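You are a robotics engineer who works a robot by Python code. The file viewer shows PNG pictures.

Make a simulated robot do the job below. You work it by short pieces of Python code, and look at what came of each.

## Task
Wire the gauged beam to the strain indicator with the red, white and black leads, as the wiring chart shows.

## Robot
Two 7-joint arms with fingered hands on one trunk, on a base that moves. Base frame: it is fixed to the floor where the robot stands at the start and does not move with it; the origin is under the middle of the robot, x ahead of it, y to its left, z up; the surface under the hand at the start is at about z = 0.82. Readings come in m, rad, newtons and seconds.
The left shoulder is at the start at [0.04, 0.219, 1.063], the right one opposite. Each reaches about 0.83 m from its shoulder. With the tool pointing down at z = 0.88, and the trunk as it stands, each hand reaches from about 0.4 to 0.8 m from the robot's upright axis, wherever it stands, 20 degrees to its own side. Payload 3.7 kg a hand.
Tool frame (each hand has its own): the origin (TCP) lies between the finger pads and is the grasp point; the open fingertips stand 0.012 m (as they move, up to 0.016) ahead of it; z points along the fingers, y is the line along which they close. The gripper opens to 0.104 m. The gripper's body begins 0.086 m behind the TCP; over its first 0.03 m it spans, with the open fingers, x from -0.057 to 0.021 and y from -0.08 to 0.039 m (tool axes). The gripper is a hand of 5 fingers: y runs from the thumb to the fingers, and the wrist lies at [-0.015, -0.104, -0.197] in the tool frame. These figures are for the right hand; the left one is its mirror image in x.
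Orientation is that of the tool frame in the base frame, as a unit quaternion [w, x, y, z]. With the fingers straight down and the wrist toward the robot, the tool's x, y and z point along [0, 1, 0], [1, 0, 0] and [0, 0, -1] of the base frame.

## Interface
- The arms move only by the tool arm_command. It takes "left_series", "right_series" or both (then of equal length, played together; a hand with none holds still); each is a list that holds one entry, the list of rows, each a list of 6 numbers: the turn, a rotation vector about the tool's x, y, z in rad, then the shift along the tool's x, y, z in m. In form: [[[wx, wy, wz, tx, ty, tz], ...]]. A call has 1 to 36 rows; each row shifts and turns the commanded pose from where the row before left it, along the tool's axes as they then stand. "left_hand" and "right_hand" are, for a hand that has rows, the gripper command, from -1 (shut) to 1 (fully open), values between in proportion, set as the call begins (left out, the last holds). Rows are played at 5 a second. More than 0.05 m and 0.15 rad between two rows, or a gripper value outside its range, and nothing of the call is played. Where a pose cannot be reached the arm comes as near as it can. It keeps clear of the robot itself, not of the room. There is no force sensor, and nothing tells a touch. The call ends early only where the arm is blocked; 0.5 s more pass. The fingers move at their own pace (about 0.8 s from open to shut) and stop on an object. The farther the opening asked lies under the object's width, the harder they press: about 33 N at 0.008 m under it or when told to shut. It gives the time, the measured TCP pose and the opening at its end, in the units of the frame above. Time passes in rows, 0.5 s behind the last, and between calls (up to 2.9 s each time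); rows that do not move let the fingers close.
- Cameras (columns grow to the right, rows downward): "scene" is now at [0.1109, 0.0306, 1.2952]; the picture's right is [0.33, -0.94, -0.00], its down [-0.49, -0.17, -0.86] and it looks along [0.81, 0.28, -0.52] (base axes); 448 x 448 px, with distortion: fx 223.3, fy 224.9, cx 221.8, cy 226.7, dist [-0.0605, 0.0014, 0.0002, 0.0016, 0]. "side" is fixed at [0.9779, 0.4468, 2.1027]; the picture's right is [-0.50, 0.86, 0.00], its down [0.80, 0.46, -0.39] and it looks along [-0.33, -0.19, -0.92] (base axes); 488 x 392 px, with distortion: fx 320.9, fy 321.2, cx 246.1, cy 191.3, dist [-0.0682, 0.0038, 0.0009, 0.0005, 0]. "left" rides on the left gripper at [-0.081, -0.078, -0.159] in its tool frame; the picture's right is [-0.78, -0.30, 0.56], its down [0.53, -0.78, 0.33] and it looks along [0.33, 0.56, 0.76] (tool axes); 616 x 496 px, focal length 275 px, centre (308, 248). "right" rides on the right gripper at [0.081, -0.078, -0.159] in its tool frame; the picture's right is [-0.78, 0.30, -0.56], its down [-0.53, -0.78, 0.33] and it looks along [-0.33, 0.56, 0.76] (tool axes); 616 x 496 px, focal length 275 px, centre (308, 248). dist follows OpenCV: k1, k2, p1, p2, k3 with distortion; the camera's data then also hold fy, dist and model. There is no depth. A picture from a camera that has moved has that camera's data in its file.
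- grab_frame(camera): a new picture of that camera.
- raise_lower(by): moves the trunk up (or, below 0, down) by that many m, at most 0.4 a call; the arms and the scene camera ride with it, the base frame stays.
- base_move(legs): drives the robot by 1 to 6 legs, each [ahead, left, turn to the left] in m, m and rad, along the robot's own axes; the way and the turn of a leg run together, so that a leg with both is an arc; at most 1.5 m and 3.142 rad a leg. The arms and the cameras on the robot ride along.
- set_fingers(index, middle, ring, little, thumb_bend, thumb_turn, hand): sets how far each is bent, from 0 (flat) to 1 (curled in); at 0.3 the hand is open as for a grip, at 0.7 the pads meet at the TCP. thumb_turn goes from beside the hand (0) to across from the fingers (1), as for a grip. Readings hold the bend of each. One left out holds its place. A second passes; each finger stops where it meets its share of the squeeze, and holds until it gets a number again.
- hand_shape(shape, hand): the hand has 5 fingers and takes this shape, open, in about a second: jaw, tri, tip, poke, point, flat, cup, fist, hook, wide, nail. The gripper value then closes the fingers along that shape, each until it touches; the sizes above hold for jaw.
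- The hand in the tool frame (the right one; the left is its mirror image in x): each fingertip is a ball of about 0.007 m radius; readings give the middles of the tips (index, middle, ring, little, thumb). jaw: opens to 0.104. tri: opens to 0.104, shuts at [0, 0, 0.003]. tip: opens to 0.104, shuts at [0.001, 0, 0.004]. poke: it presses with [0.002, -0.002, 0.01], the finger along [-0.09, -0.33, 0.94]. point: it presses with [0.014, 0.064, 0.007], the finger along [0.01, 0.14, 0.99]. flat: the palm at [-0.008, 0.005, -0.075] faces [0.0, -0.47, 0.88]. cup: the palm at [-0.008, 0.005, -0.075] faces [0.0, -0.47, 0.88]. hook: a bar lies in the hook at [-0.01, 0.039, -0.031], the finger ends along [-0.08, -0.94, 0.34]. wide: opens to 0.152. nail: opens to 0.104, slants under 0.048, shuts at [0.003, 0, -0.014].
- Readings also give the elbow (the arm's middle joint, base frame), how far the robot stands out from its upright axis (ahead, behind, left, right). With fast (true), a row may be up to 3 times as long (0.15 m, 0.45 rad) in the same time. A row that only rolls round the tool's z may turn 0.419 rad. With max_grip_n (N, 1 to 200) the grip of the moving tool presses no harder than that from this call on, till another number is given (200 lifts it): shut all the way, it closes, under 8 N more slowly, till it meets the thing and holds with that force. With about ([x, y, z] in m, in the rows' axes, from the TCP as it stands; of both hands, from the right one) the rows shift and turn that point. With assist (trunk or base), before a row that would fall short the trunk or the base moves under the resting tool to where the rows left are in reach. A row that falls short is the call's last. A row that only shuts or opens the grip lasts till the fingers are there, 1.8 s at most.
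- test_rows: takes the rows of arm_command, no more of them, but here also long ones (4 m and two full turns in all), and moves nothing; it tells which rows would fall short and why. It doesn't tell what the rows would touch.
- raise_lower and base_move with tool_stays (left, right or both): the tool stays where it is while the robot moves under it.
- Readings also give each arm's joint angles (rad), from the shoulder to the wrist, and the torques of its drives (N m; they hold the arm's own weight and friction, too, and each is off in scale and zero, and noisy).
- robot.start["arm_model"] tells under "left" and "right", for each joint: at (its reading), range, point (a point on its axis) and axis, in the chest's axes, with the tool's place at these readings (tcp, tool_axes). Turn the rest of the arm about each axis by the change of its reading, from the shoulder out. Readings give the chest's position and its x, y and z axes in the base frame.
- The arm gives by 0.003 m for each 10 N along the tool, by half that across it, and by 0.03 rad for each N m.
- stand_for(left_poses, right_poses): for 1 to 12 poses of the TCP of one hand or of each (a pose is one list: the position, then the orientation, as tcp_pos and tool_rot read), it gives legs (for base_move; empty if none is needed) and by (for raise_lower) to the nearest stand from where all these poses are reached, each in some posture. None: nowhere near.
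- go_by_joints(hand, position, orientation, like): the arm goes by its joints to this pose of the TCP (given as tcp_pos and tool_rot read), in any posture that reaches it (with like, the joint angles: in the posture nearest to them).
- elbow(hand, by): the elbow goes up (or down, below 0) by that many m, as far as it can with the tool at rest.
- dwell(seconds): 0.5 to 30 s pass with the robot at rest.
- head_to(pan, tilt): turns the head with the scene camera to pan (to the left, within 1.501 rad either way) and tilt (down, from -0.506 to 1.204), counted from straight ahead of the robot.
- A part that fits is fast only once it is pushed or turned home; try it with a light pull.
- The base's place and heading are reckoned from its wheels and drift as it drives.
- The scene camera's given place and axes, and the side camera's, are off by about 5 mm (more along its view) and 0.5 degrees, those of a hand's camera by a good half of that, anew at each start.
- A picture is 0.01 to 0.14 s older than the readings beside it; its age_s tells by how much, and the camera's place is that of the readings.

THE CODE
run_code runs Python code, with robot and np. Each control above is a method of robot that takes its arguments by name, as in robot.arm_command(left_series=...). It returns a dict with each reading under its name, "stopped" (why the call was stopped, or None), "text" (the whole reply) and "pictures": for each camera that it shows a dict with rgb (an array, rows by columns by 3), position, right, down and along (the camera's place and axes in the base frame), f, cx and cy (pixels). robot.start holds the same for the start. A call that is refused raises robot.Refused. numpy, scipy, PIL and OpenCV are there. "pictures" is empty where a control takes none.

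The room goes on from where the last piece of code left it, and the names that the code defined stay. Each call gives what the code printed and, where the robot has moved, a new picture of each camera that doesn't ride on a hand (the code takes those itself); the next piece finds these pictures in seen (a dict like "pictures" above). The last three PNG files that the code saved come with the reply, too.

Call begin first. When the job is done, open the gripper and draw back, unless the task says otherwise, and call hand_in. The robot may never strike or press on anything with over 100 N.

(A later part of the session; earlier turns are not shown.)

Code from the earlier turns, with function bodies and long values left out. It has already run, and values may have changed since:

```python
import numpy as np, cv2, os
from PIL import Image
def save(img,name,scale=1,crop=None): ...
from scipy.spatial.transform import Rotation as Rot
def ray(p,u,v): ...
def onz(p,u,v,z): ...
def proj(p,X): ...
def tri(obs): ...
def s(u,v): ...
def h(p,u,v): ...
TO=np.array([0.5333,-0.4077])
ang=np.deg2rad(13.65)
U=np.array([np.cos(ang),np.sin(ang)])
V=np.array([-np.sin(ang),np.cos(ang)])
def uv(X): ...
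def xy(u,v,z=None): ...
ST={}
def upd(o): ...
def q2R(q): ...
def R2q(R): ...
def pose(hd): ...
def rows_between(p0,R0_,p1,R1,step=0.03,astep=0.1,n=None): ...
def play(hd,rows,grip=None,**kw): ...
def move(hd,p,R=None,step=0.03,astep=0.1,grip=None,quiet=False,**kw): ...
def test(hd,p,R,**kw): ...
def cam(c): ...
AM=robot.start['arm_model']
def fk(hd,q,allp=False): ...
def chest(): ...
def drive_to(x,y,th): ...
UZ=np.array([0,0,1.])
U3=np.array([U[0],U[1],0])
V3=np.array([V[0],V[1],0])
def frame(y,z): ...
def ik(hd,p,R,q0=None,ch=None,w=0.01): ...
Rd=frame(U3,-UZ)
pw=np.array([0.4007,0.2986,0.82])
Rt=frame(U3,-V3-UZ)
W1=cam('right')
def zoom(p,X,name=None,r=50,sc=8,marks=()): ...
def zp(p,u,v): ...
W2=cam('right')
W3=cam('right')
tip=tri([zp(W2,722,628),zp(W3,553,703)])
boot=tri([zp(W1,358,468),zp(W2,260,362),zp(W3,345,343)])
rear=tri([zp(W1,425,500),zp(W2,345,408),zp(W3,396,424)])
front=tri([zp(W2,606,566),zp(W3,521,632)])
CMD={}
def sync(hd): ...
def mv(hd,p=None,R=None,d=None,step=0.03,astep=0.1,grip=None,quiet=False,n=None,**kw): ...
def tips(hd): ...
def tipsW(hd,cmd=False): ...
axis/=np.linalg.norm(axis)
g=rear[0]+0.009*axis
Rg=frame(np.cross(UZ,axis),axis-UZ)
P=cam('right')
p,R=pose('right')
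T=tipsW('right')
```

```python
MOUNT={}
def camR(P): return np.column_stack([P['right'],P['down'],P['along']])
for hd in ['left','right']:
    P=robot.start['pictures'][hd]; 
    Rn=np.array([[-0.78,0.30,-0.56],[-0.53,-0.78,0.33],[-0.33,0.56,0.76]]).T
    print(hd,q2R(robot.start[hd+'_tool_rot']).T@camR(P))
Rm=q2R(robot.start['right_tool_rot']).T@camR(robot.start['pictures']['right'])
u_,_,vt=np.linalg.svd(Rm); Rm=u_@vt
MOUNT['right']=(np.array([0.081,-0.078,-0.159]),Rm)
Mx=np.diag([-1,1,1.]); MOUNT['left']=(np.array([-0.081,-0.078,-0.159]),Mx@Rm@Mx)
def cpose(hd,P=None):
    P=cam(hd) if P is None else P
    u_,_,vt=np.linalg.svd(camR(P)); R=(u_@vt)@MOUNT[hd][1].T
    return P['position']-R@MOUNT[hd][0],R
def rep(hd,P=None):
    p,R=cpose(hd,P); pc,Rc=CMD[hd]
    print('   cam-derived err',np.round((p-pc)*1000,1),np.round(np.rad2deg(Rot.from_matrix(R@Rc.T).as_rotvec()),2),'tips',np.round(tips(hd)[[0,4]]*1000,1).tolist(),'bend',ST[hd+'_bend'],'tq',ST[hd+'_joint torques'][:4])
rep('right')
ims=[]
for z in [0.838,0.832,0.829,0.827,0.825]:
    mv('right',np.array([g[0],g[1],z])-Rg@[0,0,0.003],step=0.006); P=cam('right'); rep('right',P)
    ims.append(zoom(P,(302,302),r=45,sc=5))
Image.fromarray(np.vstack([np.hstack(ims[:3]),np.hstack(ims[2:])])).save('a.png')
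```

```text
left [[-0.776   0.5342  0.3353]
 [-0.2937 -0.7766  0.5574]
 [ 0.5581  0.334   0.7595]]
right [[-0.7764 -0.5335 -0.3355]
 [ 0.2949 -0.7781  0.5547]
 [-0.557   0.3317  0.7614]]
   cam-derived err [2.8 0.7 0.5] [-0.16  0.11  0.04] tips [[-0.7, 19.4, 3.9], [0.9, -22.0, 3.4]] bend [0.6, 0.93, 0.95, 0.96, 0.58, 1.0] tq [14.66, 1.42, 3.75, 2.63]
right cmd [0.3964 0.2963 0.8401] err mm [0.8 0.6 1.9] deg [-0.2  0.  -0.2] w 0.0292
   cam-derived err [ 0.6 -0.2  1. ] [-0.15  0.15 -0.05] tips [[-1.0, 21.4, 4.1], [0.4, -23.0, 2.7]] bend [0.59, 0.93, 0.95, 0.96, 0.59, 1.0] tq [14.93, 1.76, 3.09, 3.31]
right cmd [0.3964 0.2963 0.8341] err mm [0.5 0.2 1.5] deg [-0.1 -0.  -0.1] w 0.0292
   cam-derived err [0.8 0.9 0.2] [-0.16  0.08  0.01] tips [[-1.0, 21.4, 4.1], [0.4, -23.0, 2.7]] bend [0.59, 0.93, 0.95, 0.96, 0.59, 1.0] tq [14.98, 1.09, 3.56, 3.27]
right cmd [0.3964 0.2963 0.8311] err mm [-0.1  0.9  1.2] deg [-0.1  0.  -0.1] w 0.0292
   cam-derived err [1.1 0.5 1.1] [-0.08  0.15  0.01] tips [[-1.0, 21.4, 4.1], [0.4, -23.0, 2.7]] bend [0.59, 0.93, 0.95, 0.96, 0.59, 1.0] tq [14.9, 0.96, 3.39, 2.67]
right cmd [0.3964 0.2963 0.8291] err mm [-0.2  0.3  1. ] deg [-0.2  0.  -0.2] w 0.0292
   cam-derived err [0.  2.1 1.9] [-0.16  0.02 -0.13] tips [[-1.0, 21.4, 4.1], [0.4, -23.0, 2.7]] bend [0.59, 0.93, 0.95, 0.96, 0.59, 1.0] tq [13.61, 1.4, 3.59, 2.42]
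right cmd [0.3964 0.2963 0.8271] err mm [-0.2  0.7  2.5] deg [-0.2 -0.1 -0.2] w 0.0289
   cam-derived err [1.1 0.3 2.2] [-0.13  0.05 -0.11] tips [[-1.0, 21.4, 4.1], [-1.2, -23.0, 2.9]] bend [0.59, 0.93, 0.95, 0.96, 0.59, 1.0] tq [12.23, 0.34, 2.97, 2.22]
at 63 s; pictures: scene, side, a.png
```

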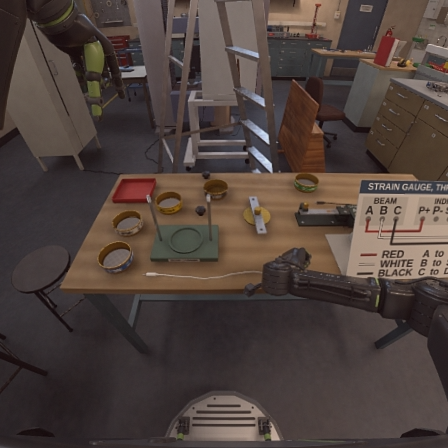

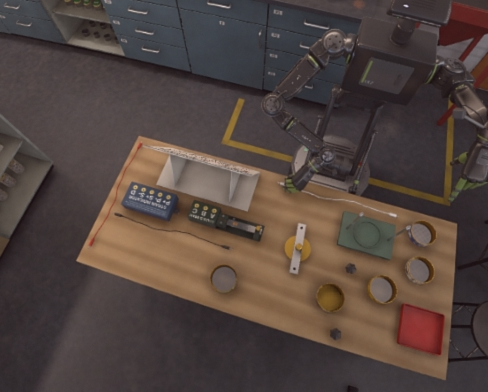

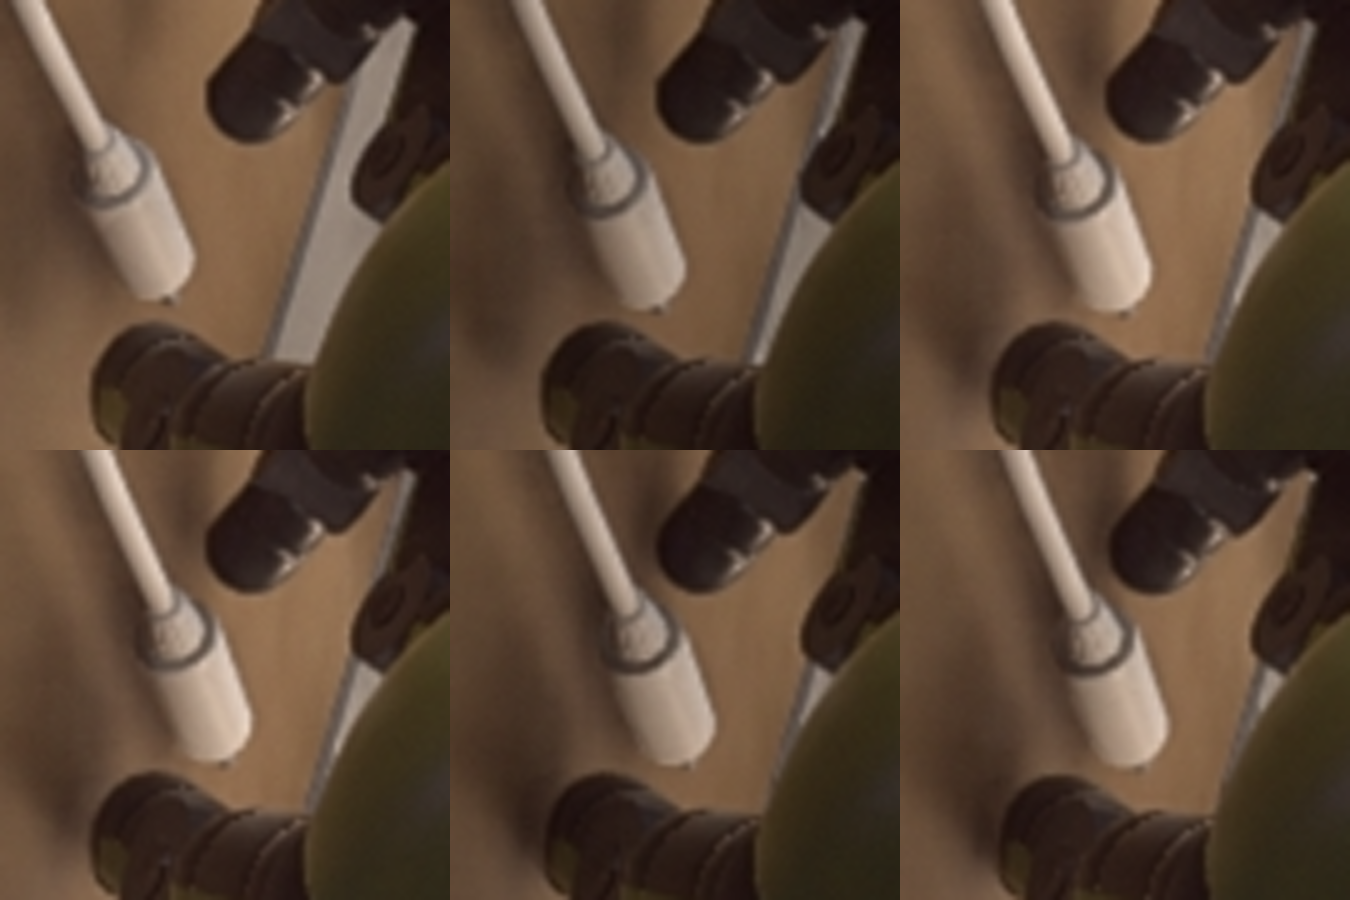

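```python
mv('right',d=[0,0,0.0015]); rep('right')
ims=[]
o=mv('right',grip=-1,max_grip_n=6); P=cam('right'); rep('right',P); ims.append(zoom(P,(302,302),r=45,sc=5))
o=mv('right',n=3); P=cam('right'); rep('right',P); ims.append(zoom(P,(302,302),r=45,sc=5))
o=mv('right',d=[0,0,0.016],step=0.008); P=cam('right'); rep('right',P); ims.append(zoom(P,(302,302),r=45,sc=5))
Image.fromarray(np.hstack(ims)).save('a.png'); save(P,'b.png',2)
```

```text
right cmd [0.3964 0.2963 0.8286] err mm [-0.3  0.7  1.7] deg [-0.2 -0.1 -0.2] w 0.0302
   cam-derived err [-0.5  1.9  2.9] [-0.37 -0.04 -0.09] tips [[0.5, 22.4, 4.0], [0.2, -22.2, 3.2]] bend [0.58, 0.93, 0.95, 0.96, 0.59, 1.0] tq [13.1, 0.78, 2.91, 2.88]
right cmd [0.3964 0.2963 0.8286] err mm [0.6 1.  2.6] deg [-0.2 -0.1 -0. ] w 0.0171
   cam-derived err [1.5 3.  1.4] [-0.16  0.06 -0.  ] tips [[-0.2, 17.0, 5.0], [-1.6, -16.0, 3.1]] bend [0.6, 0.93, 0.95, 0.96, 0.64, 1.0] tq [12.8, 1.72, 3.26, 3.01]
right cmd [0.3964 0.2963 0.8286] err mm [0.7 0.8 3.1] deg [-0.2 -0.3 -0.1] w 0.0055
   cam-derived err [1.6 2.8 1.9] [-0.14 -0.07 -0.02] tips [[1.0, 9.8, 4.8], [0.1, -10.5, 2.8]] bend [0.65, 0.96, 0.98, 0.99, 0.67, 1.0] tq [12.49, 1.22, 3.02, 2.38]
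right cmd [0.3964 0.2963 0.8446] err mm [-0.   0.4  1.5] deg [-0.2  0.1 -0.1] w 0.0041
   cam-derived err [0.5 1.2 1.5] [-0.08  0.14  0.02] tips [[1.0, 9.8, 4.8], [-0.1, -12.6, 2.7]] bend [0.65, 0.98, 0.99, 1.0, 0.67, 1.0] tq [15.09, 1.15, 3.65, 2.8]
at 69 s; pictures: scene, side, a.png, b.png
```

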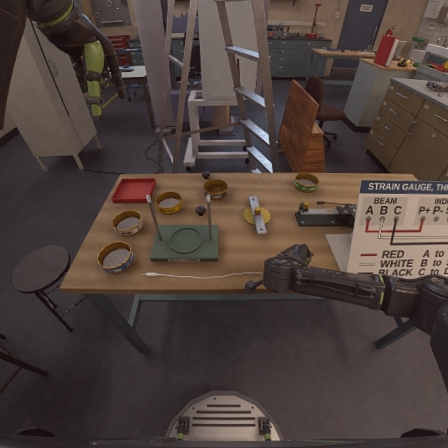

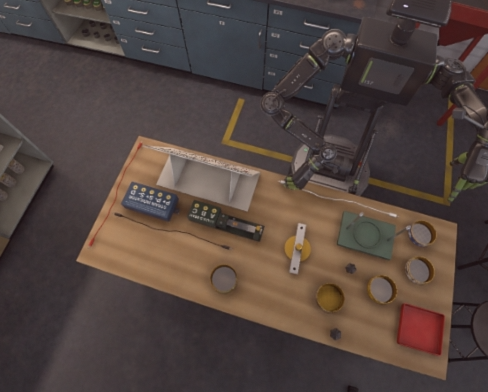

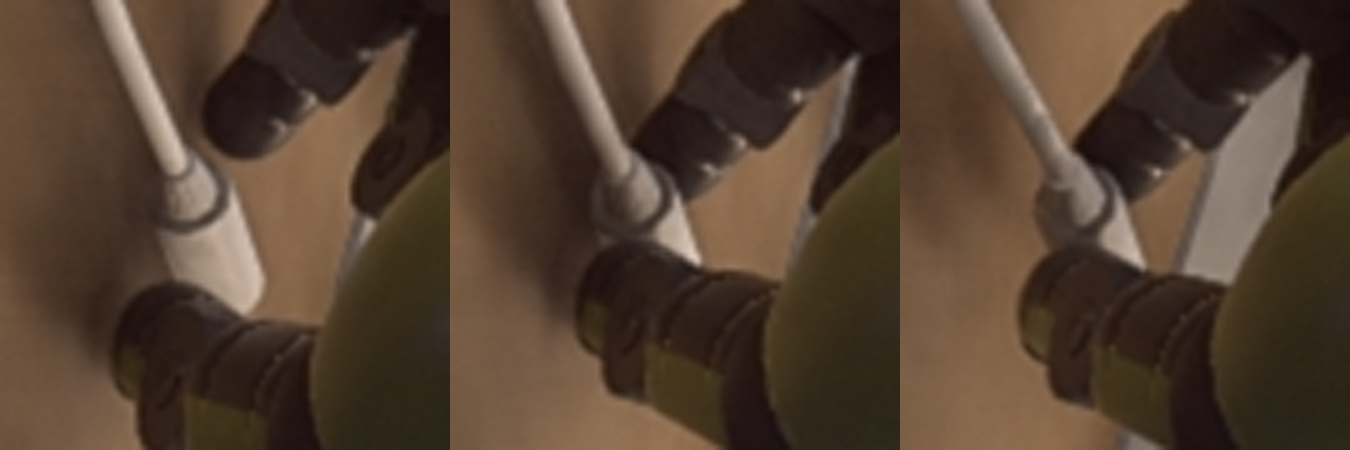

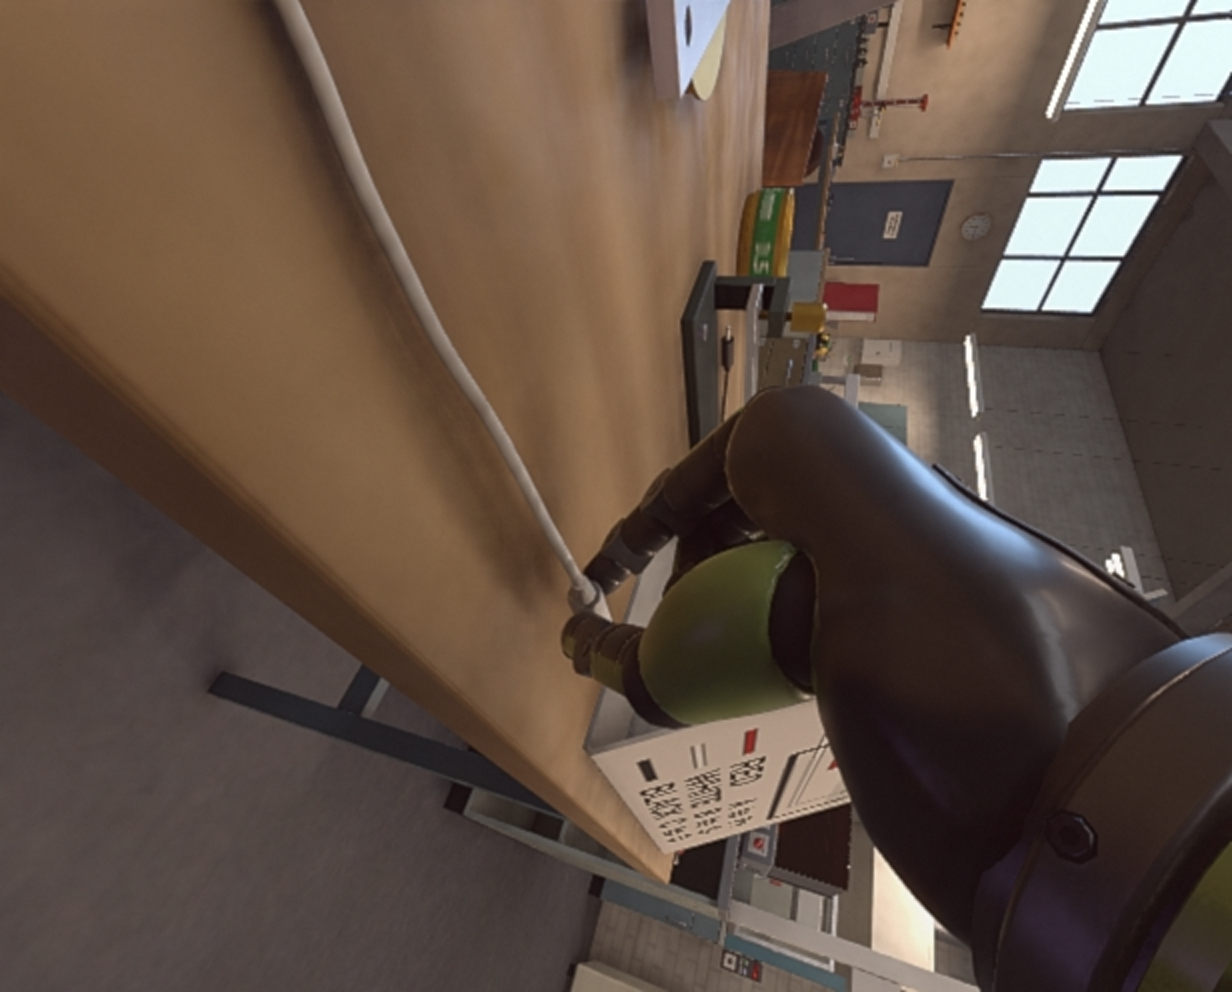

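```python
HS=np.array([[0,0.014,0.002,0.008],[0,-0.014,0.002,0.009],[0,0.028,-0.025,0.011],[0,0.034,-0.05,0.012],[-0.018,0.022,-0.04,0.018],[-0.040,0.018,-0.048,0.017],[0,-0.028,-0.025,0.012],[0,-0.042,-0.055,0.017],[0.0,0.02,-0.08,0.022],[-0.035,0.015,-0.08,0.024],
 [-0.017,-0.02,-0.10,0.042],[-0.017,-0.05,-0.125,0.04],[-0.015,-0.075,-0.16,0.038],[-0.015,-0.104,-0.197,0.048],[0.086,-0.086,-0.171,0.028],[0.04,-0.085,-0.17,0.015]])
def hand_spheres(hd,p,R):
    S=HS.copy()
    if hd=='left': S[:,0]*=-1
    return np.c_[p+S[:,:3]@R.T,S[:,3]]
def arm_spheres(pts):
    out=[]
    for a,b,r_,n in[(pts[1],pts[3],0.06,6),(pts[3],pts[5],0.047,7)]:
        for t in np.linspace(0,1,n): out.append(np.r_[a+(b-a)*t,r_])
    return np.array(out)
def UV(X):
    X=np.atleast_2d(X); d=X[:,:2]-TO; return np.c_[d@U,d@V,X[:,2]]
BOX=dict(table=([0,0,0.76],[0.605,1.48,0.82]),ind=([0.235,0.095,0.82],[0.345,0.305,0.868]),beam=([0.235,0.375,0.82],[0.325,0.505,0.868]),beam2=([0.245,0.505,0.82],[0.32,0.70,0.895]),
  sieve=([0.44,0.53,0.82],[0.555,0.645,0.865]),clamp=([0.19,0.81,0.82],[0.39,0.93,0.87]),plate=([0.075,1.02,0.82],[0.24,1.23,0.85]),rod1=([0.14,1.03,0.82],[0.18,1.07,1.02]),rod2=([0.14,1.19,0.82],[0.18,1.23,1.02]),
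  ch1=([0.0,0.18,0.82],[0.205,0.615,0.85]),ch2=([0.01,0.18,0.85],[0.2,0.615,0.92]),ch3=([0.045,0.18,0.92],[0.185,0.615,1.0]),ch4=([0.085,0.18,1.0],[0.165,0.615,1.10]))
def clear(S,skip=()):
    Q=UV(S[:,:3]); best=(9,None,None)
    for k,(lo,hi) in BOX.items():
        if k in skip: continue
        d=np.maximum(np.array(lo)-Q,Q-np.array(hi)); dd=np.linalg.norm(np.maximum(d,0),axis=1)+np.minimum(d.max(1),0)-S[:,3]
        i=dd.argmin()
        if dd[i]<best[0]: best=(round(float(dd[i]),4),k,int(i))
    return best
def sdist(A,B): return float((np.linalg.norm(A[:,None,:3]-B[None,:,:3],axis=2)-A[:,None,3]-B[None,:,3]).min())
def body(hd):
    c,C=chest(); pts=[c+C@a for a in fk(hd,ST[hd+'_joint angles'],True)[2]]
    return np.vstack([hand_spheres(hd,*CMD[hd]),arm_spheres(pts)])
OTH=dict(left='right',right='left')
def check(hd,path,n=6,q0=None,skipn=0,verbose=True,other=None):
    p0,R0_=CMD[hd]; q=ST[hd+'_joint angles'] if q0 is None else q0; Bo=body(OTH[hd]) if other is None else other; res=[]
    rng=np.array(AM[hd]['range'])
    for p1,R1 in path:
        w=Rot.from_matrix(R0_.T@R1).as_rotvec(); worst=(9,);wo=9;we=0;wm=9
        for t in np.linspace(0,1,n+1)[1:]:
            p=p0+(np.array(p1)-p0)*t; R=R0_@Rot.from_rotvec(w*t).as_matrix()
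            q,ep,ea,pts=ik(hd,p,R,q); S=np.vstack([hand_spheres(hd,p,R),arm_spheres(pts)])
            c_=clear(S[skipn:]); worst=min(worst,c_,key=lambda a:a[0]); wo=min(wo,sdist(S,Bo)); we=max(we,ep+ea*.1); wm=min(wm,np.minimum(q-rng[:,0],rng[:,1]-q).min())
        if verbose: print('  leg: clear',worst,'other %.3f ikerr %.4f margin %.2f'%(wo,we,wm),'q',np.round(q,2))
        res.append((worst,wo,we,wm,q)); p0,R0_=np.array(p1),R1
    return res
def view_pose(hd,campos,target,px,roll):
    # tool pose with its camera at campos, target at normalised picture place px, rolled about the sight line
    t,Rm=MOUNT[hd]; a=Rm@np.array([px[0],px[1],1.]); a/=np.linalg.norm(a)
    b=np.array(target)-campos; b/=np.linalg.norm(b)
    ax=np.cross(a,b); R=Rot.from_rotvec(ax/np.linalg.norm(ax)*np.arccos(np.clip(a@b,-1,1))).as_matrix()
    R=Rot.from_rotvec(b*roll).as_matrix()@R
    return campos-R@t,R
def plan_view(hd,campos,target,other=None,top=3,minc=0.02,mino=0.04,wq=1.0):
    sg=1 if hd=='left' else -1; Bo=body(OTH[hd]) if other is None else other; out=[]; rng=np.array(AM[hd]['range']); qc=np.array(ST[hd+'_joint angles'])
    for px in [(0.6,0),(0.6,-0.4),(0.3,-0.45),(0.6,0.4),(0.3,0),(0,-0.55),(0.8,0.1)]:
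        for roll in np.arange(0,6.28,0.26):
            p,R=view_pose(hd,np.array(campos,float),target,(sg*px[0],px[1]),roll)
            S=hand_spheres(hd,p,R)
            if clear(S)[0]<minc or sdist(S,Bo)<mino: continue
            a=np.linalg.norm(Rot.from_matrix(CMD[hd][1].T@R).as_rotvec())
            out.append((a,px,p,R))
    out.sort(key=lambda a:a[0]); good=[]
    for a,px,p,R in out[:40]:
        q,ep,ea,pts=ik(hd,p,R); S=np.vstack([hand_spheres(hd,p,R),arm_spheres(pts)]); m=np.minimum(q-rng[:,0],rng[:,1]-q).min()
        if ep<1e-3 and ea<5e-3 and m>0.12 and clear(S)[0]>minc and sdist(S,Bo)>mino:
            good.append((a*wq-min(m,0.5)*2,p,R,px,m,clear(S),sdist(S,Bo),q,a))
    good.sort(key=lambda a:a[0])
    for g_ in good[:top]: print('view: tcp uv',uv(g_[1]),'px',g_[3],'margin %.2f'%g_[4],g_[5],'other %.3f turn %.2f'%(g_[6],g_[8]),np.round(g_[7],2))
    if not good: print('no view',len(out))
    return good
p1=xy(0.06,0.76,0.93); Ri=frame(U3,V3-UZ); p2=xy(0.10,0.84,0.97)
check('right',[(p1,Rg),(p2,Ri)])
mv('right',p1,step=0.015); rep('right')
mv('right',p2,Ri,step=0.02,astep=0.08); P=cam('right'); rep('right',P); save(P,'a.png',2)
G=plan_view('left',p2+0.14*V3-0.04*U3,p2)
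```

```text
leg: clear (0.0284, 'table', 1) other 0.318 ikerr 0.0000 margin 0.18 q [ 1.56  0.43 -2.01  1.81  0.67 -1.74  1.23]
  leg: clear (0.0684, 'ch4', 13) other 0.308 ikerr 0.0000 margin 0.41 q [ 0.89  0.9  -1.02  1.75  1.23 -0.66  0.96]
right cmd [0.4123 0.345  0.93  ] err mm [1.8 1.1 0.9] deg [-0.2  0.1 -0.1] w 0.0077
   cam-derived err [2.1 1.1 0.4] [-0.07  0.04 -0.01] tips [[1.0, 9.2, 3.7], [2.3, -11.7, 2.5]] bend [0.66, 0.97, 0.99, 1.0, 0.66, 1.0] tq [16.2, 1.46, 4.07, 3.05]
right cmd [0.4322 0.4322 0.97  ] err mm [ 1.9 -1.4  1. ] deg [ 0.1  0.3 -0.4] w 0.0048
   cam-derived err [ 1.8 -1.   0.4] [ 0.23  0.17 -0.36] tips [[1.3, 11.0, 3.7], [-0.3, -11.8, 2.5]] bend [0.66, 0.97, 0.99, 1.0, 0.68, 1.0] tq [15.27, 3.72, 3.66, 4.11]
view: tcp uv [0.1972 0.8578 1.0345] px (0.3, -0.45) margin 0.71 (0.0274, 'rod1', 13) other 0.045 turn 2.03 [ 1.12  0.31 -1.36  1.23  0.15  0.21 -0.12]
view: tcp uv [-0.019   0.8064  0.9305] px (0.6, -0.4) margin 0.53 (0.0316, 'table', 9) other 0.081 turn 2.06 [ 0.43  0.12 -0.74  1.37  1.68 -0.85  1.26]
view: tcp uv [-0.0055  0.7999  0.9354] px (0.3, -0.45) margin 0.40 (0.0241, 'table', 9) other 0.061 turn 2.01 [ 0.43 -0.   -0.62  1.15  1.89 -0.92  0.64]
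at 78 s; pictures: scene, side, a.png
```

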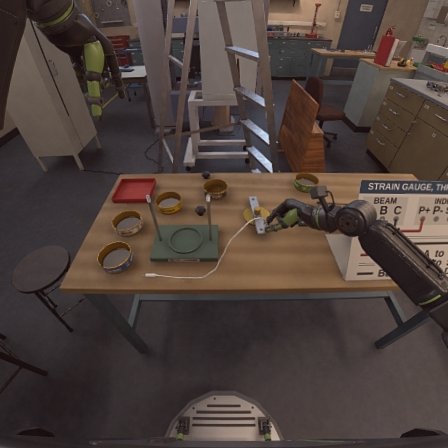

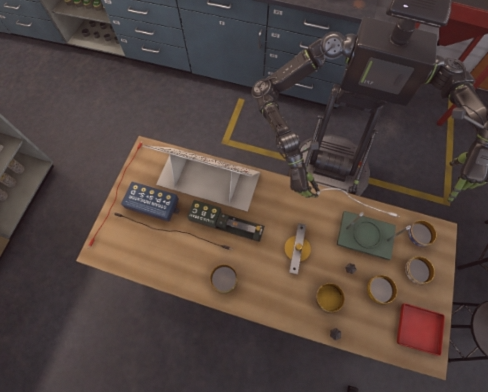

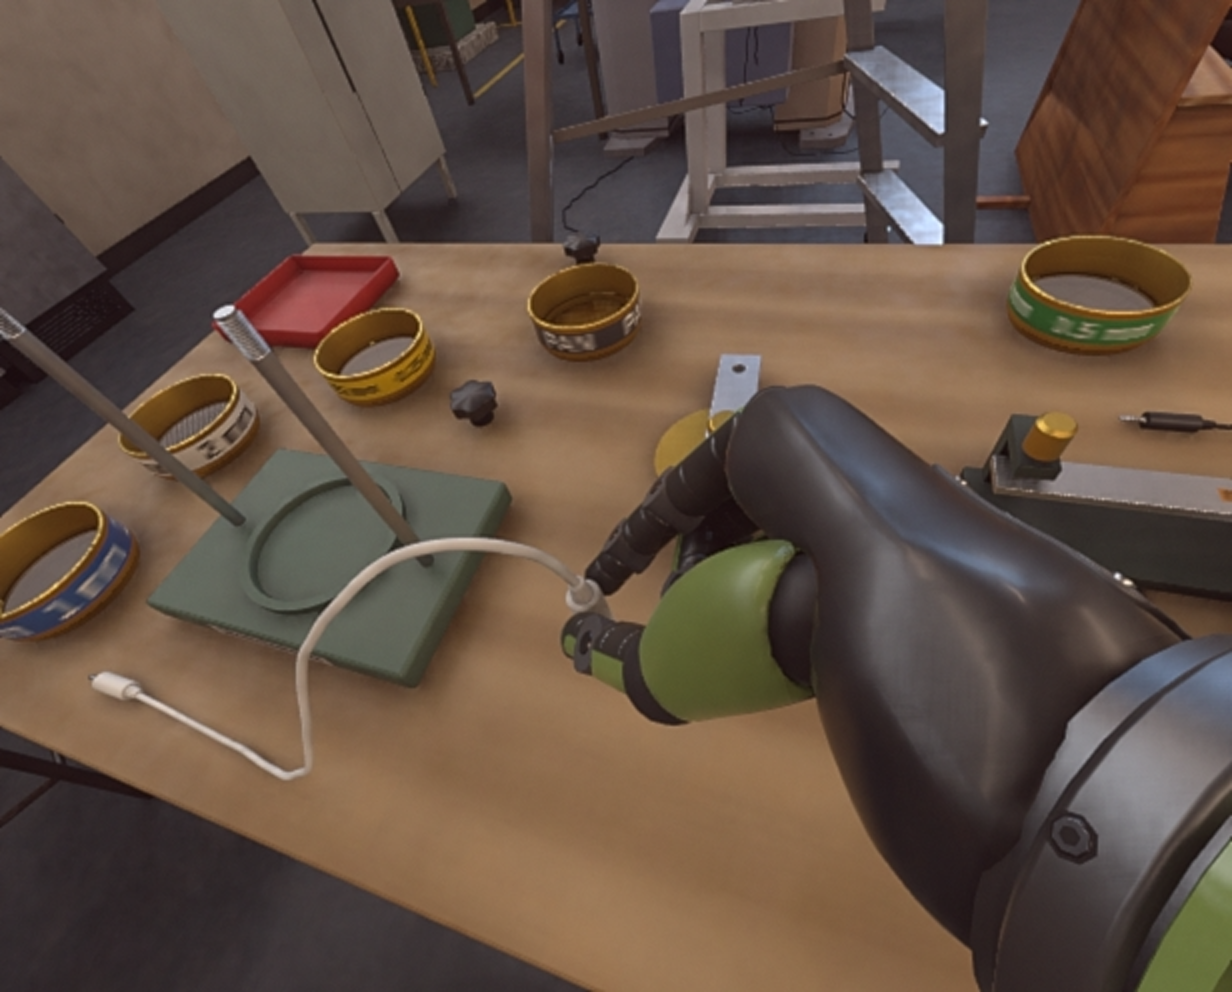

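```python
for off in [(-0.12,0.10,0.0),(-0.10,0.12,0.04),(-0.14,0.08,0.03)]:
    print(off); G=plan_view('left',p2+off[0]*U3+off[1]*V3+off[2]*UZ,p2)
```

```text
(-0.12, 0.1, 0.0)
view: tcp uv [0.1445 0.8949 0.876 ] px (0.3, -0.45) margin 0.57 (0.0284, 'clamp', 0) other 0.070 turn 0.88 [ 0.49  0.17 -0.76  1.37  0.22 -0.27  0.61]
view: tcp uv [0.1448 0.9022 0.8734] px (0, -0.55) margin 0.69 (0.0285, 'clamp', 0) other 0.049 turn 0.89 [ 0.75  0.29 -1.06  1.4   0.4  -0.45  0.39]
view: tcp uv [0.1584 0.9117 0.8973] px (0.3, -0.45) margin 0.61 (0.0236, 'rod1', 10) other 0.070 turn 0.90 [ 0.54  0.2  -0.8   1.43  0.02 -0.33  0.61]
(-0.1, 0.12, 0.04)
view: tcp uv [0.1062 0.9046 0.8564] px (0.6, -0.4) margin 0.65 (0.0237, 'table', 1) other 0.102 turn 0.81 [ 0.5   0.25 -0.81  1.5   0.37 -0.59  1.07]
view: tcp uv [0.1049 0.8881 0.8626] px (0.3, -0.45) margin 0.69 (0.0283, 'table', 1) other 0.073 turn 0.82 [ 0.66  0.29 -0.94  1.38  0.86 -0.5   0.54]
view: tcp uv [0.1158 0.9024 0.8644] px (0, -0.55) margin 0.67 (0.0217, 'rod1', 11) other 0.050 turn 0.88 [ 0.84  0.27 -1.01  1.29  1.08 -0.71 -0.06]
(-0.14, 0.08, 0.03)
view: tcp uv [0.1072 0.9162 0.8725] px (0, -0.55) margin 0.72 (0.0369, 'table', 1) other 0.056 turn 0.63 [ 0.77  0.32 -1.11  1.59  0.27 -0.82  0.73]
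view: tcp uv [0.0908 0.8928 0.8583] px (0, -0.55) margin 0.69 (0.0229, 'table', 1) other 0.054 turn 0.63 [ 0.67  0.29 -1.03  1.55  0.33 -0.7   0.82]
view: tcp uv [0.1202 0.9236 0.8893] px (0.3, -0.45) margin 0.71 (0.0331, 'rod1', 9) other 0.076 turn 0.64 [ 0.62  0.31 -1.02  1.64 -0.14 -0.76  1.12]
at 78 s; pictures: none, as the robot has not moved
```

```python
ims=[]
P=cam('right'); ims.append(zoom(P,(300,305),r=30,sc=7))
for f in [9,12,16]:
    mv('right',n=3,grip=-1,max_grip_n=f); P=cam('right'); rep('right',P); ims.append(zoom(P,(300,305),r=30,sc=7))
Image.fromarray(np.vstack([np.hstack(ims[:2]),np.hstack(ims[2:])])).save('a.png')
```

```text
right cmd [0.4322 0.4322 0.97  ] err mm [ 1.2  0.8 -0.2] deg [ 0.1  0.3 -0.4] w 0.0074
   cam-derived err [1.3 0.4 1. ] [ 0.21  0.15 -0.26] tips [[1.3, 11.0, 3.7], [-0.2, -11.0, 2.2]] bend [0.66, 0.98, 1.0, 1.0, 0.67, 1.0] tq [15.41, 2.97, 4.91, 3.89]
right cmd [0.4322 0.4322 0.97  ] err mm [ 1.2  0.8 -0.1] deg [ 0.1  0.3 -0.4] w 0.0043
   cam-derived err [1.4 0.5 1.1] [ 0.21  0.14 -0.26] tips [[1.6, 11.0, 5.0], [0.3, -10.7, 3.2]] bend [0.65, 0.99, 1.0, 1.0, 0.68, 1.0] tq [14.56, 3.04, 4.56, 3.6]
right cmd [0.4322 0.4322 0.97  ] err mm [ 1.2  0.8 -0.2] deg [ 0.1  0.3 -0.4] w 0.0063
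   cam-derived err [1.5 0.3 1. ] [ 0.21  0.14 -0.27] tips [[1.0, 10.5, 3.3], [0.3, -10.7, 3.2]] bend [0.67, 1.0, 1.0, 1.0, 0.67, 1.0] tq [14.62, 3.29, 4.25, 4.08]
at 83 s; pictures: scene, side, a.png
```

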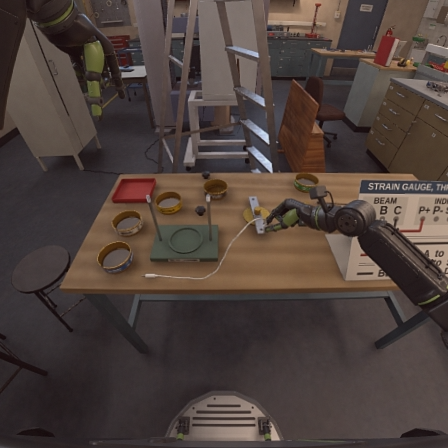

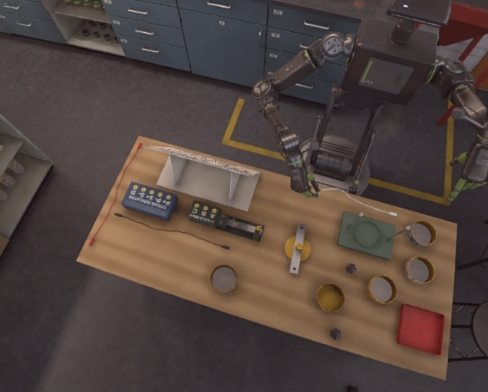

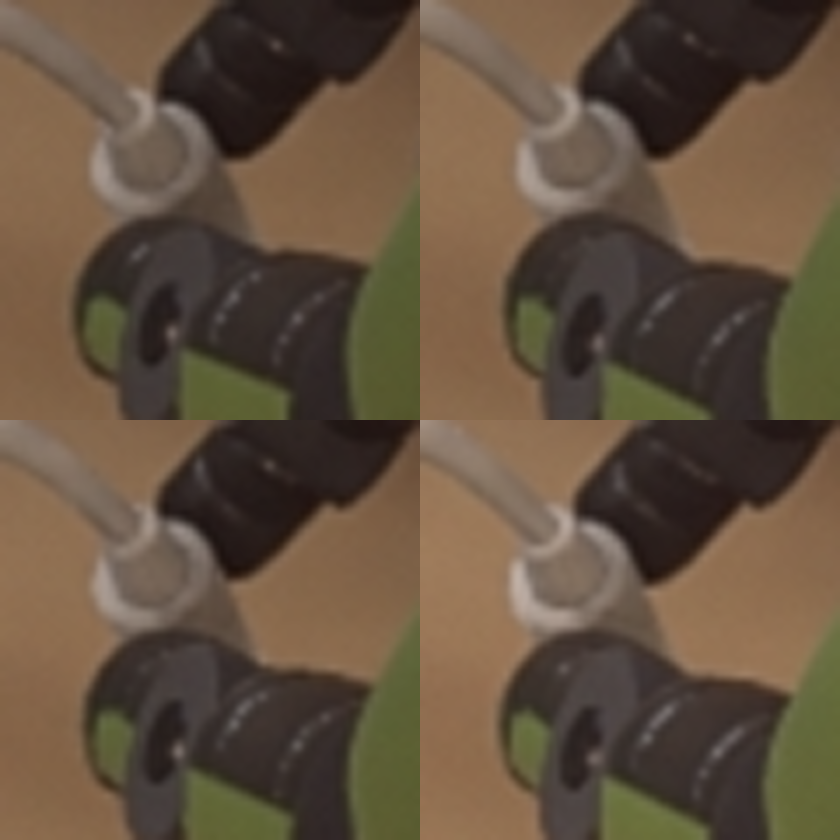

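```python
pa=xy(0.06,0.93,1.12); pb=xy(0.05,0.93,1.33)
check('right',[(pa,Ri),(pb,Ri)])
mv('right',pa,step=0.015); rep('right')
mv('right',pb,step=0.012); P=cam('right'); rep('right',P); save(P,'a.png',1.5)
print(ST['stands out'],ST['right_elbow'],ST['right_joint angles'])
```

```text
leg: clear (0.0855, 'ch4', 13) other 0.218 ikerr 0.0000 margin 0.52 q [ 1.22  0.76 -1.02  2.    1.1  -1.04  1.43]
  leg: clear (0.1713, 'rod1', 0) other 0.167 ikerr 0.0000 margin 0.53 q [ 1.88  0.69 -1.15  1.72  1.58 -1.21  1.41]
right cmd [0.3721 0.5102 1.12  ] err mm [ 1.2  1.4 -2.2] deg [ 0.1  0.3 -0.4] w 0.006
   cam-derived err [ 2.2  1.5 -1.8] [ 0.14  0.15 -0.28] tips [[1.0, 10.5, 3.3], [0.9, -11.2, 3.1]] bend [0.67, 1.0, 1.0, 1.0, 0.68, 1.0] tq [15.72, 1.68, 3.77, 1.86]
right cmd [0.3624 0.5078 1.33  ] err mm [ 0.1  1.4 -1.5] deg [-0.1  0.2 -0.4] w 0.0057
   cam-derived err [ 1.  -0.3 -0.1] [ 0.11  0.14 -0.29] tips [[1.0, 10.5, 3.3], [0.2, -10.6, 3.0]] bend [0.66, 1.0, 1.0, 1.0, 0.68, 1.0] tq [17.76, -0.13, 3.69, 0.22]
[0.612, 0.298, 0.442, 0.426] [0.272, 0.1633, 1.224] [1.522, 0.463, -0.614, 1.747, 1.265, -1.606, 1.367]
at 92 s; pictures: scene, side, a.png
```

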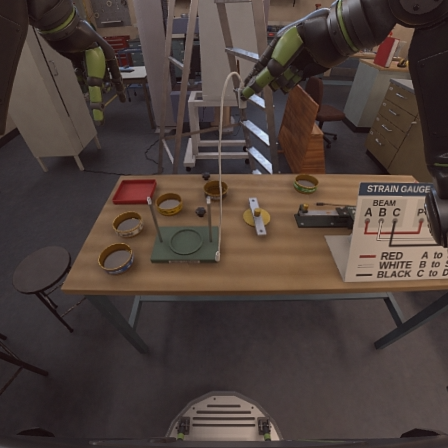

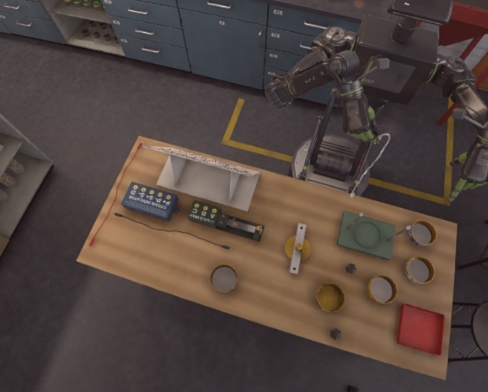

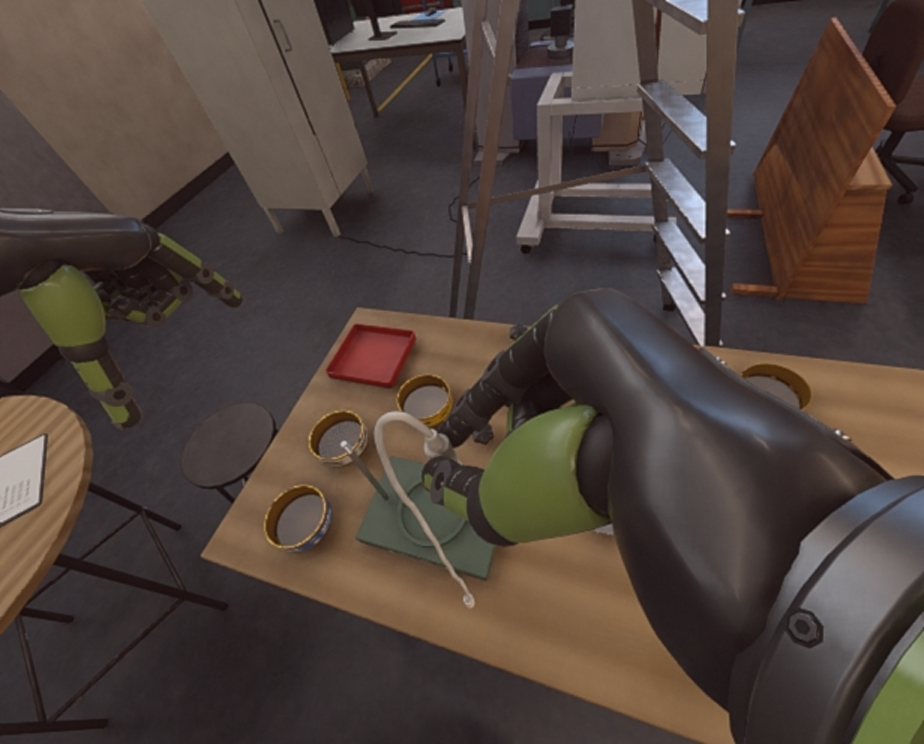

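```python
def basemove(legs):
    b0=np.array(ST['robot x, y, heading']); c0,C0=chest()
    o=upd(robot.base_move(legs=legs)); b1=np.array(ST['robot x, y, heading'])
    Rz=Rot.from_rotvec([0,0,b1[2]-b0[2]]).as_matrix()
    for hd in CMD:
        p,R=CMD[hd]; CMD[hd]=(Rz@(p-[b0[0],b0[1],0])+[b1[0],b1[1],0],Rz@R)
    print('base uv',uv(b1[:2]),'heading vs table %.1f'%np.rad2deg((b1[2]-ang+np.pi)%(2*np.pi)-np.pi),'stands',ST['stands out']); return o
def goto(u,v,hd_deg=None):
    x0,y0,t0=ST['robot x, y, heading']
    if hd_deg is not None:
        dt=(np.deg2rad(hd_deg)+ang-t0+np.pi)%(2*np.pi)-np.pi
        if abs(dt)>0.006: basemove([[0,0,float(dt)]])
    x0,y0,t0=ST['robot x, y, heading']; d=xy(u,v)-[x0,y0]
    if np.linalg.norm(d)>0.005: return basemove([[float(d@[np.cos(t0),np.sin(t0)]),float(d@[-np.sin(t0),np.cos(t0)]),0]])
goto(-0.62,0.95)
sync('left')
mv('left',CMD['left'][0]-0.06*U3-0.04*UZ,frame(U3+0.6*UZ,-UZ+0.6*U3))
for hd in ['left','right']:
    o=upd(robot.elbow(hand=hd,by=-0.12)); print(hd,ST[hd+'_elbow'],ST['stands out'],ST[hd+'_joint angles'])
rep('right')
goto(-0.62,0.2,0); goto(-0.60,-0.45,0)
o=upd(robot.head_to(pan=0,tilt=0.75))
rep('right')
```

```text
base uv [-0.6191  0.9561] heading vs table -0.8 stands [0.611, 0.299, 0.442, 0.427]
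left cmd [0.132  0.6833 1.2534] err mm [-0.3 -0.7  1. ] deg [ 0.2  0.2 -0.1] w 0.0976
left [-0.0827, 0.8079, 1.1231] [0.544, 0.307, 0.446, 0.424] [1.187, 0.532, -0.349, 2.265, 0.545, -2.012, 0.651]
right [0.109, 0.2153, 1.1728] [0.545, 0.308, 0.446, 0.301] [1.393, 0.096, -0.199, 1.717, 0.89, -1.986, 1.161]
   cam-derived err [ 3.7 -4.7 -2. ] [-0.03  0.13 -0.32] tips [[2.4, 5.3, 3.8], [0.6, -5.1, 1.2]] bend [0.71, 1.0, 1.0, 1.0, 0.69, 1.0] tq [18.62, 0.23, 1.38, 1.26]
base uv [-0.6201  0.957 ] heading vs table 0.4 stands [0.544, 0.308, 0.446, 0.301]
base uv [-0.6364  0.2187] heading vs table -0.7 stands [0.544, 0.308, 0.447, 0.3]
base uv [-0.6365  0.2182] heading vs table -0.2 stands [0.544, 0.308, 0.447, 0.301]
base uv [-0.5878 -0.4292] heading vs table 0.1 stands [0.545, 0.308, 0.446, 0.302]
   cam-derived err [ 0.4 -5.1 -0.4] [ 0.11  0.07 -0.14] tips [[2.0, 2.8, 3.3], [-1.1, -4.6, 2.8]] bend [0.7, 1.0, 1.0, 1.0, 0.7, 1.0] tq [18.14, -0.05, 1.2, 1.53]
at 114 s; pictures: scene, side
```

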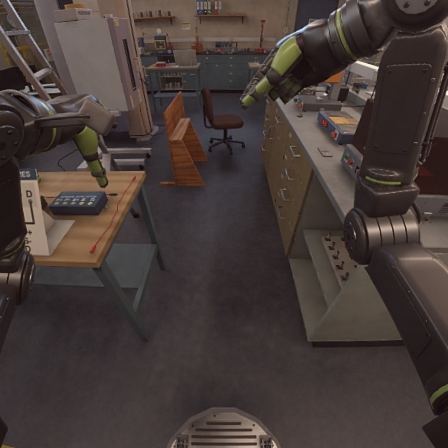

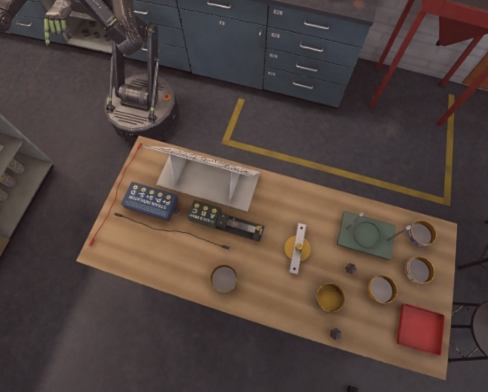

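```python
P=cam('right'); save(P,'a.png',1.5)
o=upd(robot.head_to(pan=1.45,tilt=0.8)); P=cam('scene'); save(P,'b.png',2.5)
o=upd(robot.head_to(pan=0.0,tilt=1.2)); P=cam('scene'); save(P,'c.png',2)
```

```text
at 121 s; pictures: scene, side, a.png, b.png, c.png
```

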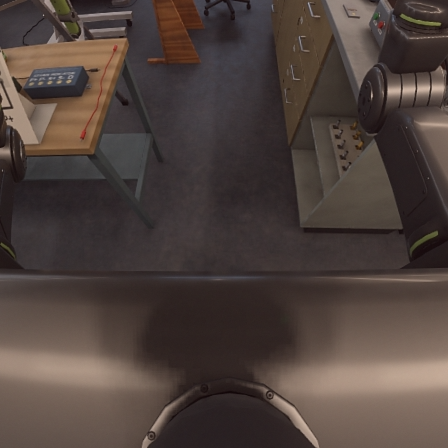

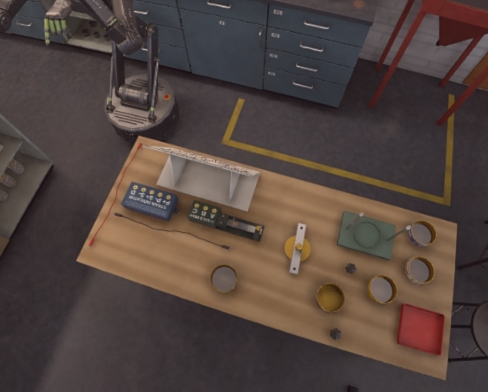

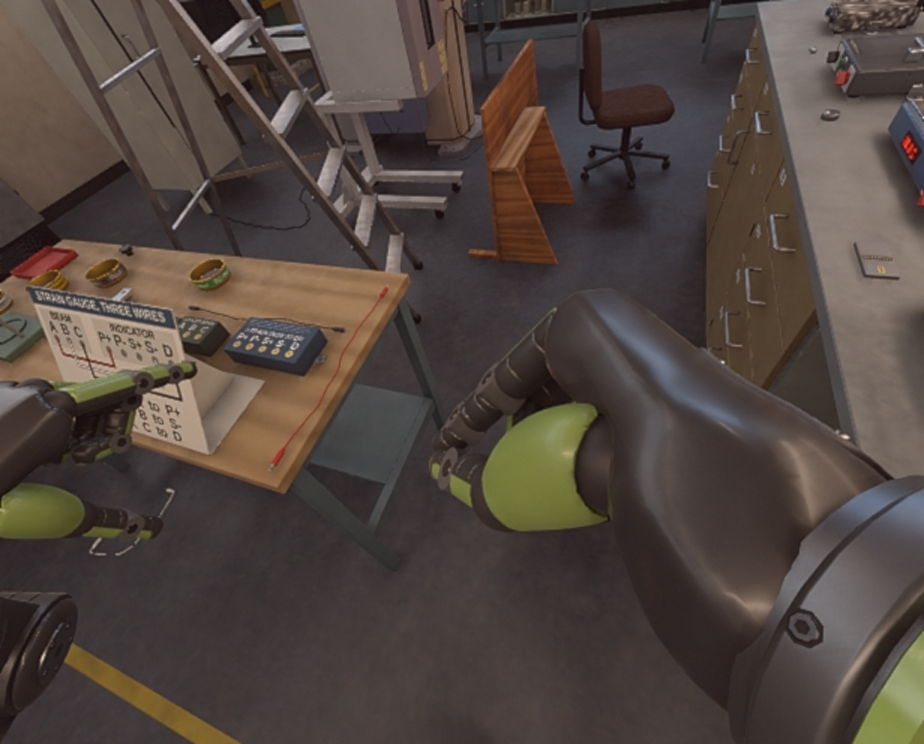

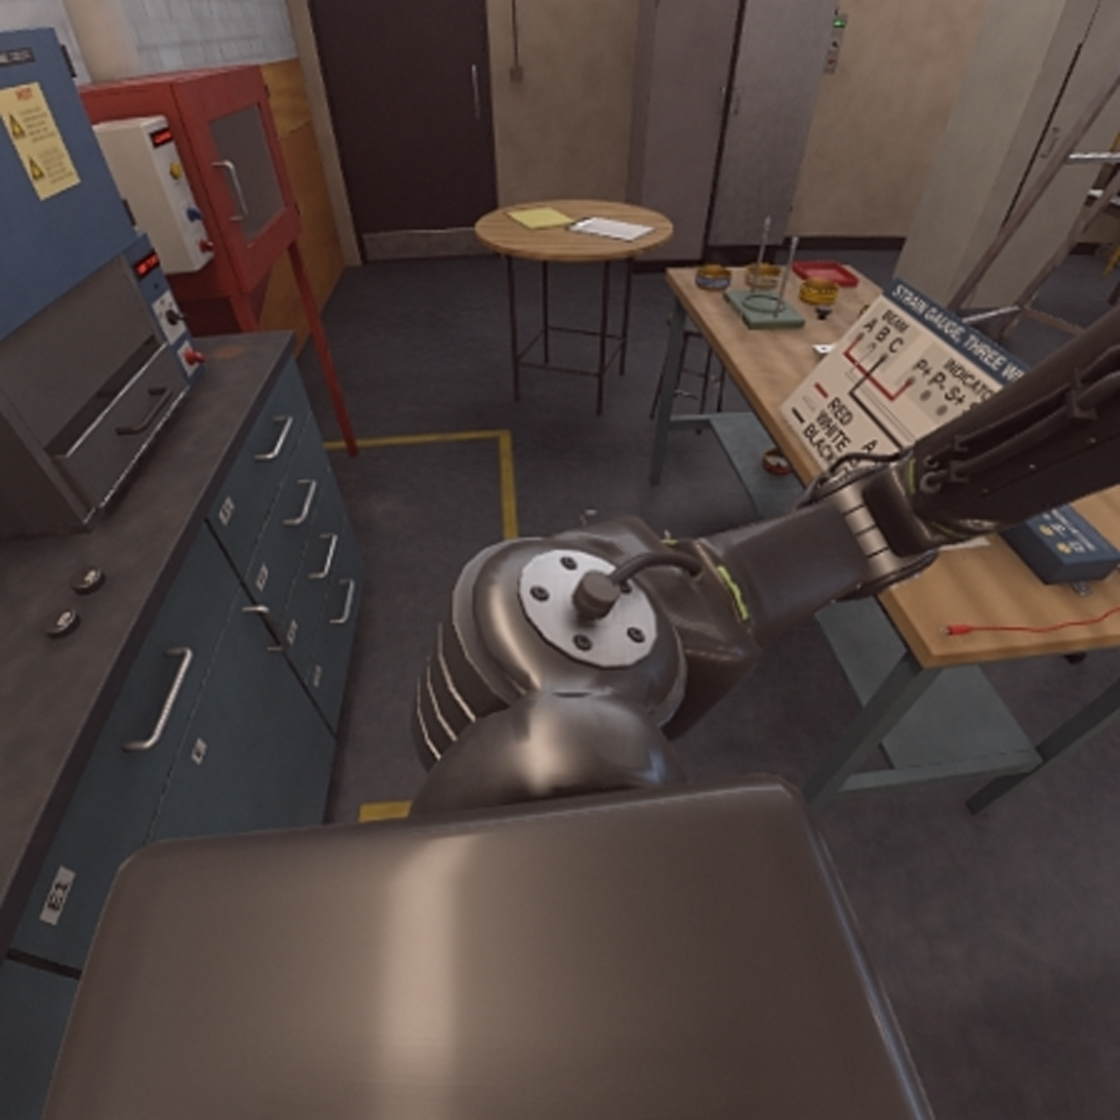

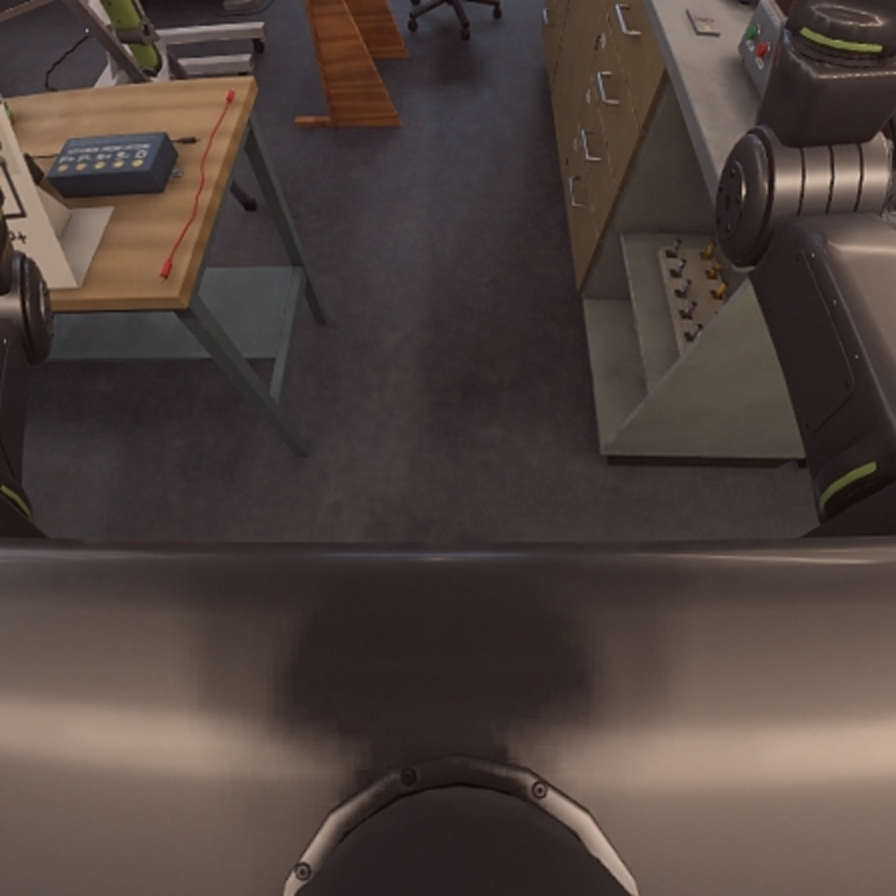

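```python
P=cam('right')
for u,v in [(170,492),(150,530),(120,553),(92,553),(98,541)]:
    print(uv(onz(P,u/1.5,v/1.5,0.005)))
for n,(u,v) in dict(leg1=(395,568),ladder_foot=(418,316),ladder_foot2=(418,266),lect=(470,254),lect2=(557,262)).items(): print(n,uv(onz(P,u/1.5,v/1.5,0.0)))
print('table corners',uv(onz(P,284/1.5,483/1.5,0.82)),uv(onz(P,409/1.5,274/1.5,0.82)))
mv('right',grip=0.3)
goto(-0.55,-0.35,90)
o=upd(robot.head_to(pan=-0.3,tilt=0.8))
P=cam('scene'); save(P,'a.png',2.5)
```

```text
[0.0165 1.1293 0.005 ]
[-0.1387  1.092   0.005 ]
[-0.2469  1.1497  0.005 ]
[-0.2823  1.2748  0.005 ]
[-0.2387  1.2906  0.005 ]
leg1 [0.0164 0.0423 0.    ]
ladder_foot [1.2075 0.4355 0.    ]
ladder_foot2 [1.6115 0.5988 0.    ]
lect [1.7576 0.3127 0.    ]
lect2 [ 1.7388 -0.2085  0.    ]
table corners [-0.0108  0.0045  0.82  ] [ 0.5999 -0.0008  0.82  ]
right cmd [ 0.5488 -0.876   1.33  ] err mm [ 0.  -4.3 -0.3] deg [ 0.1  0.2 -0.2] w 0.0682
base uv [-0.5899 -0.4323] heading vs table 91.1 stands [0.552, 0.308, 0.446, 0.301]
base uv [-0.5504 -0.3508] heading vs table 91.0 stands [0.553, 0.307, 0.445, 0.302]
at 132 s; pictures: scene, side, a.png
```

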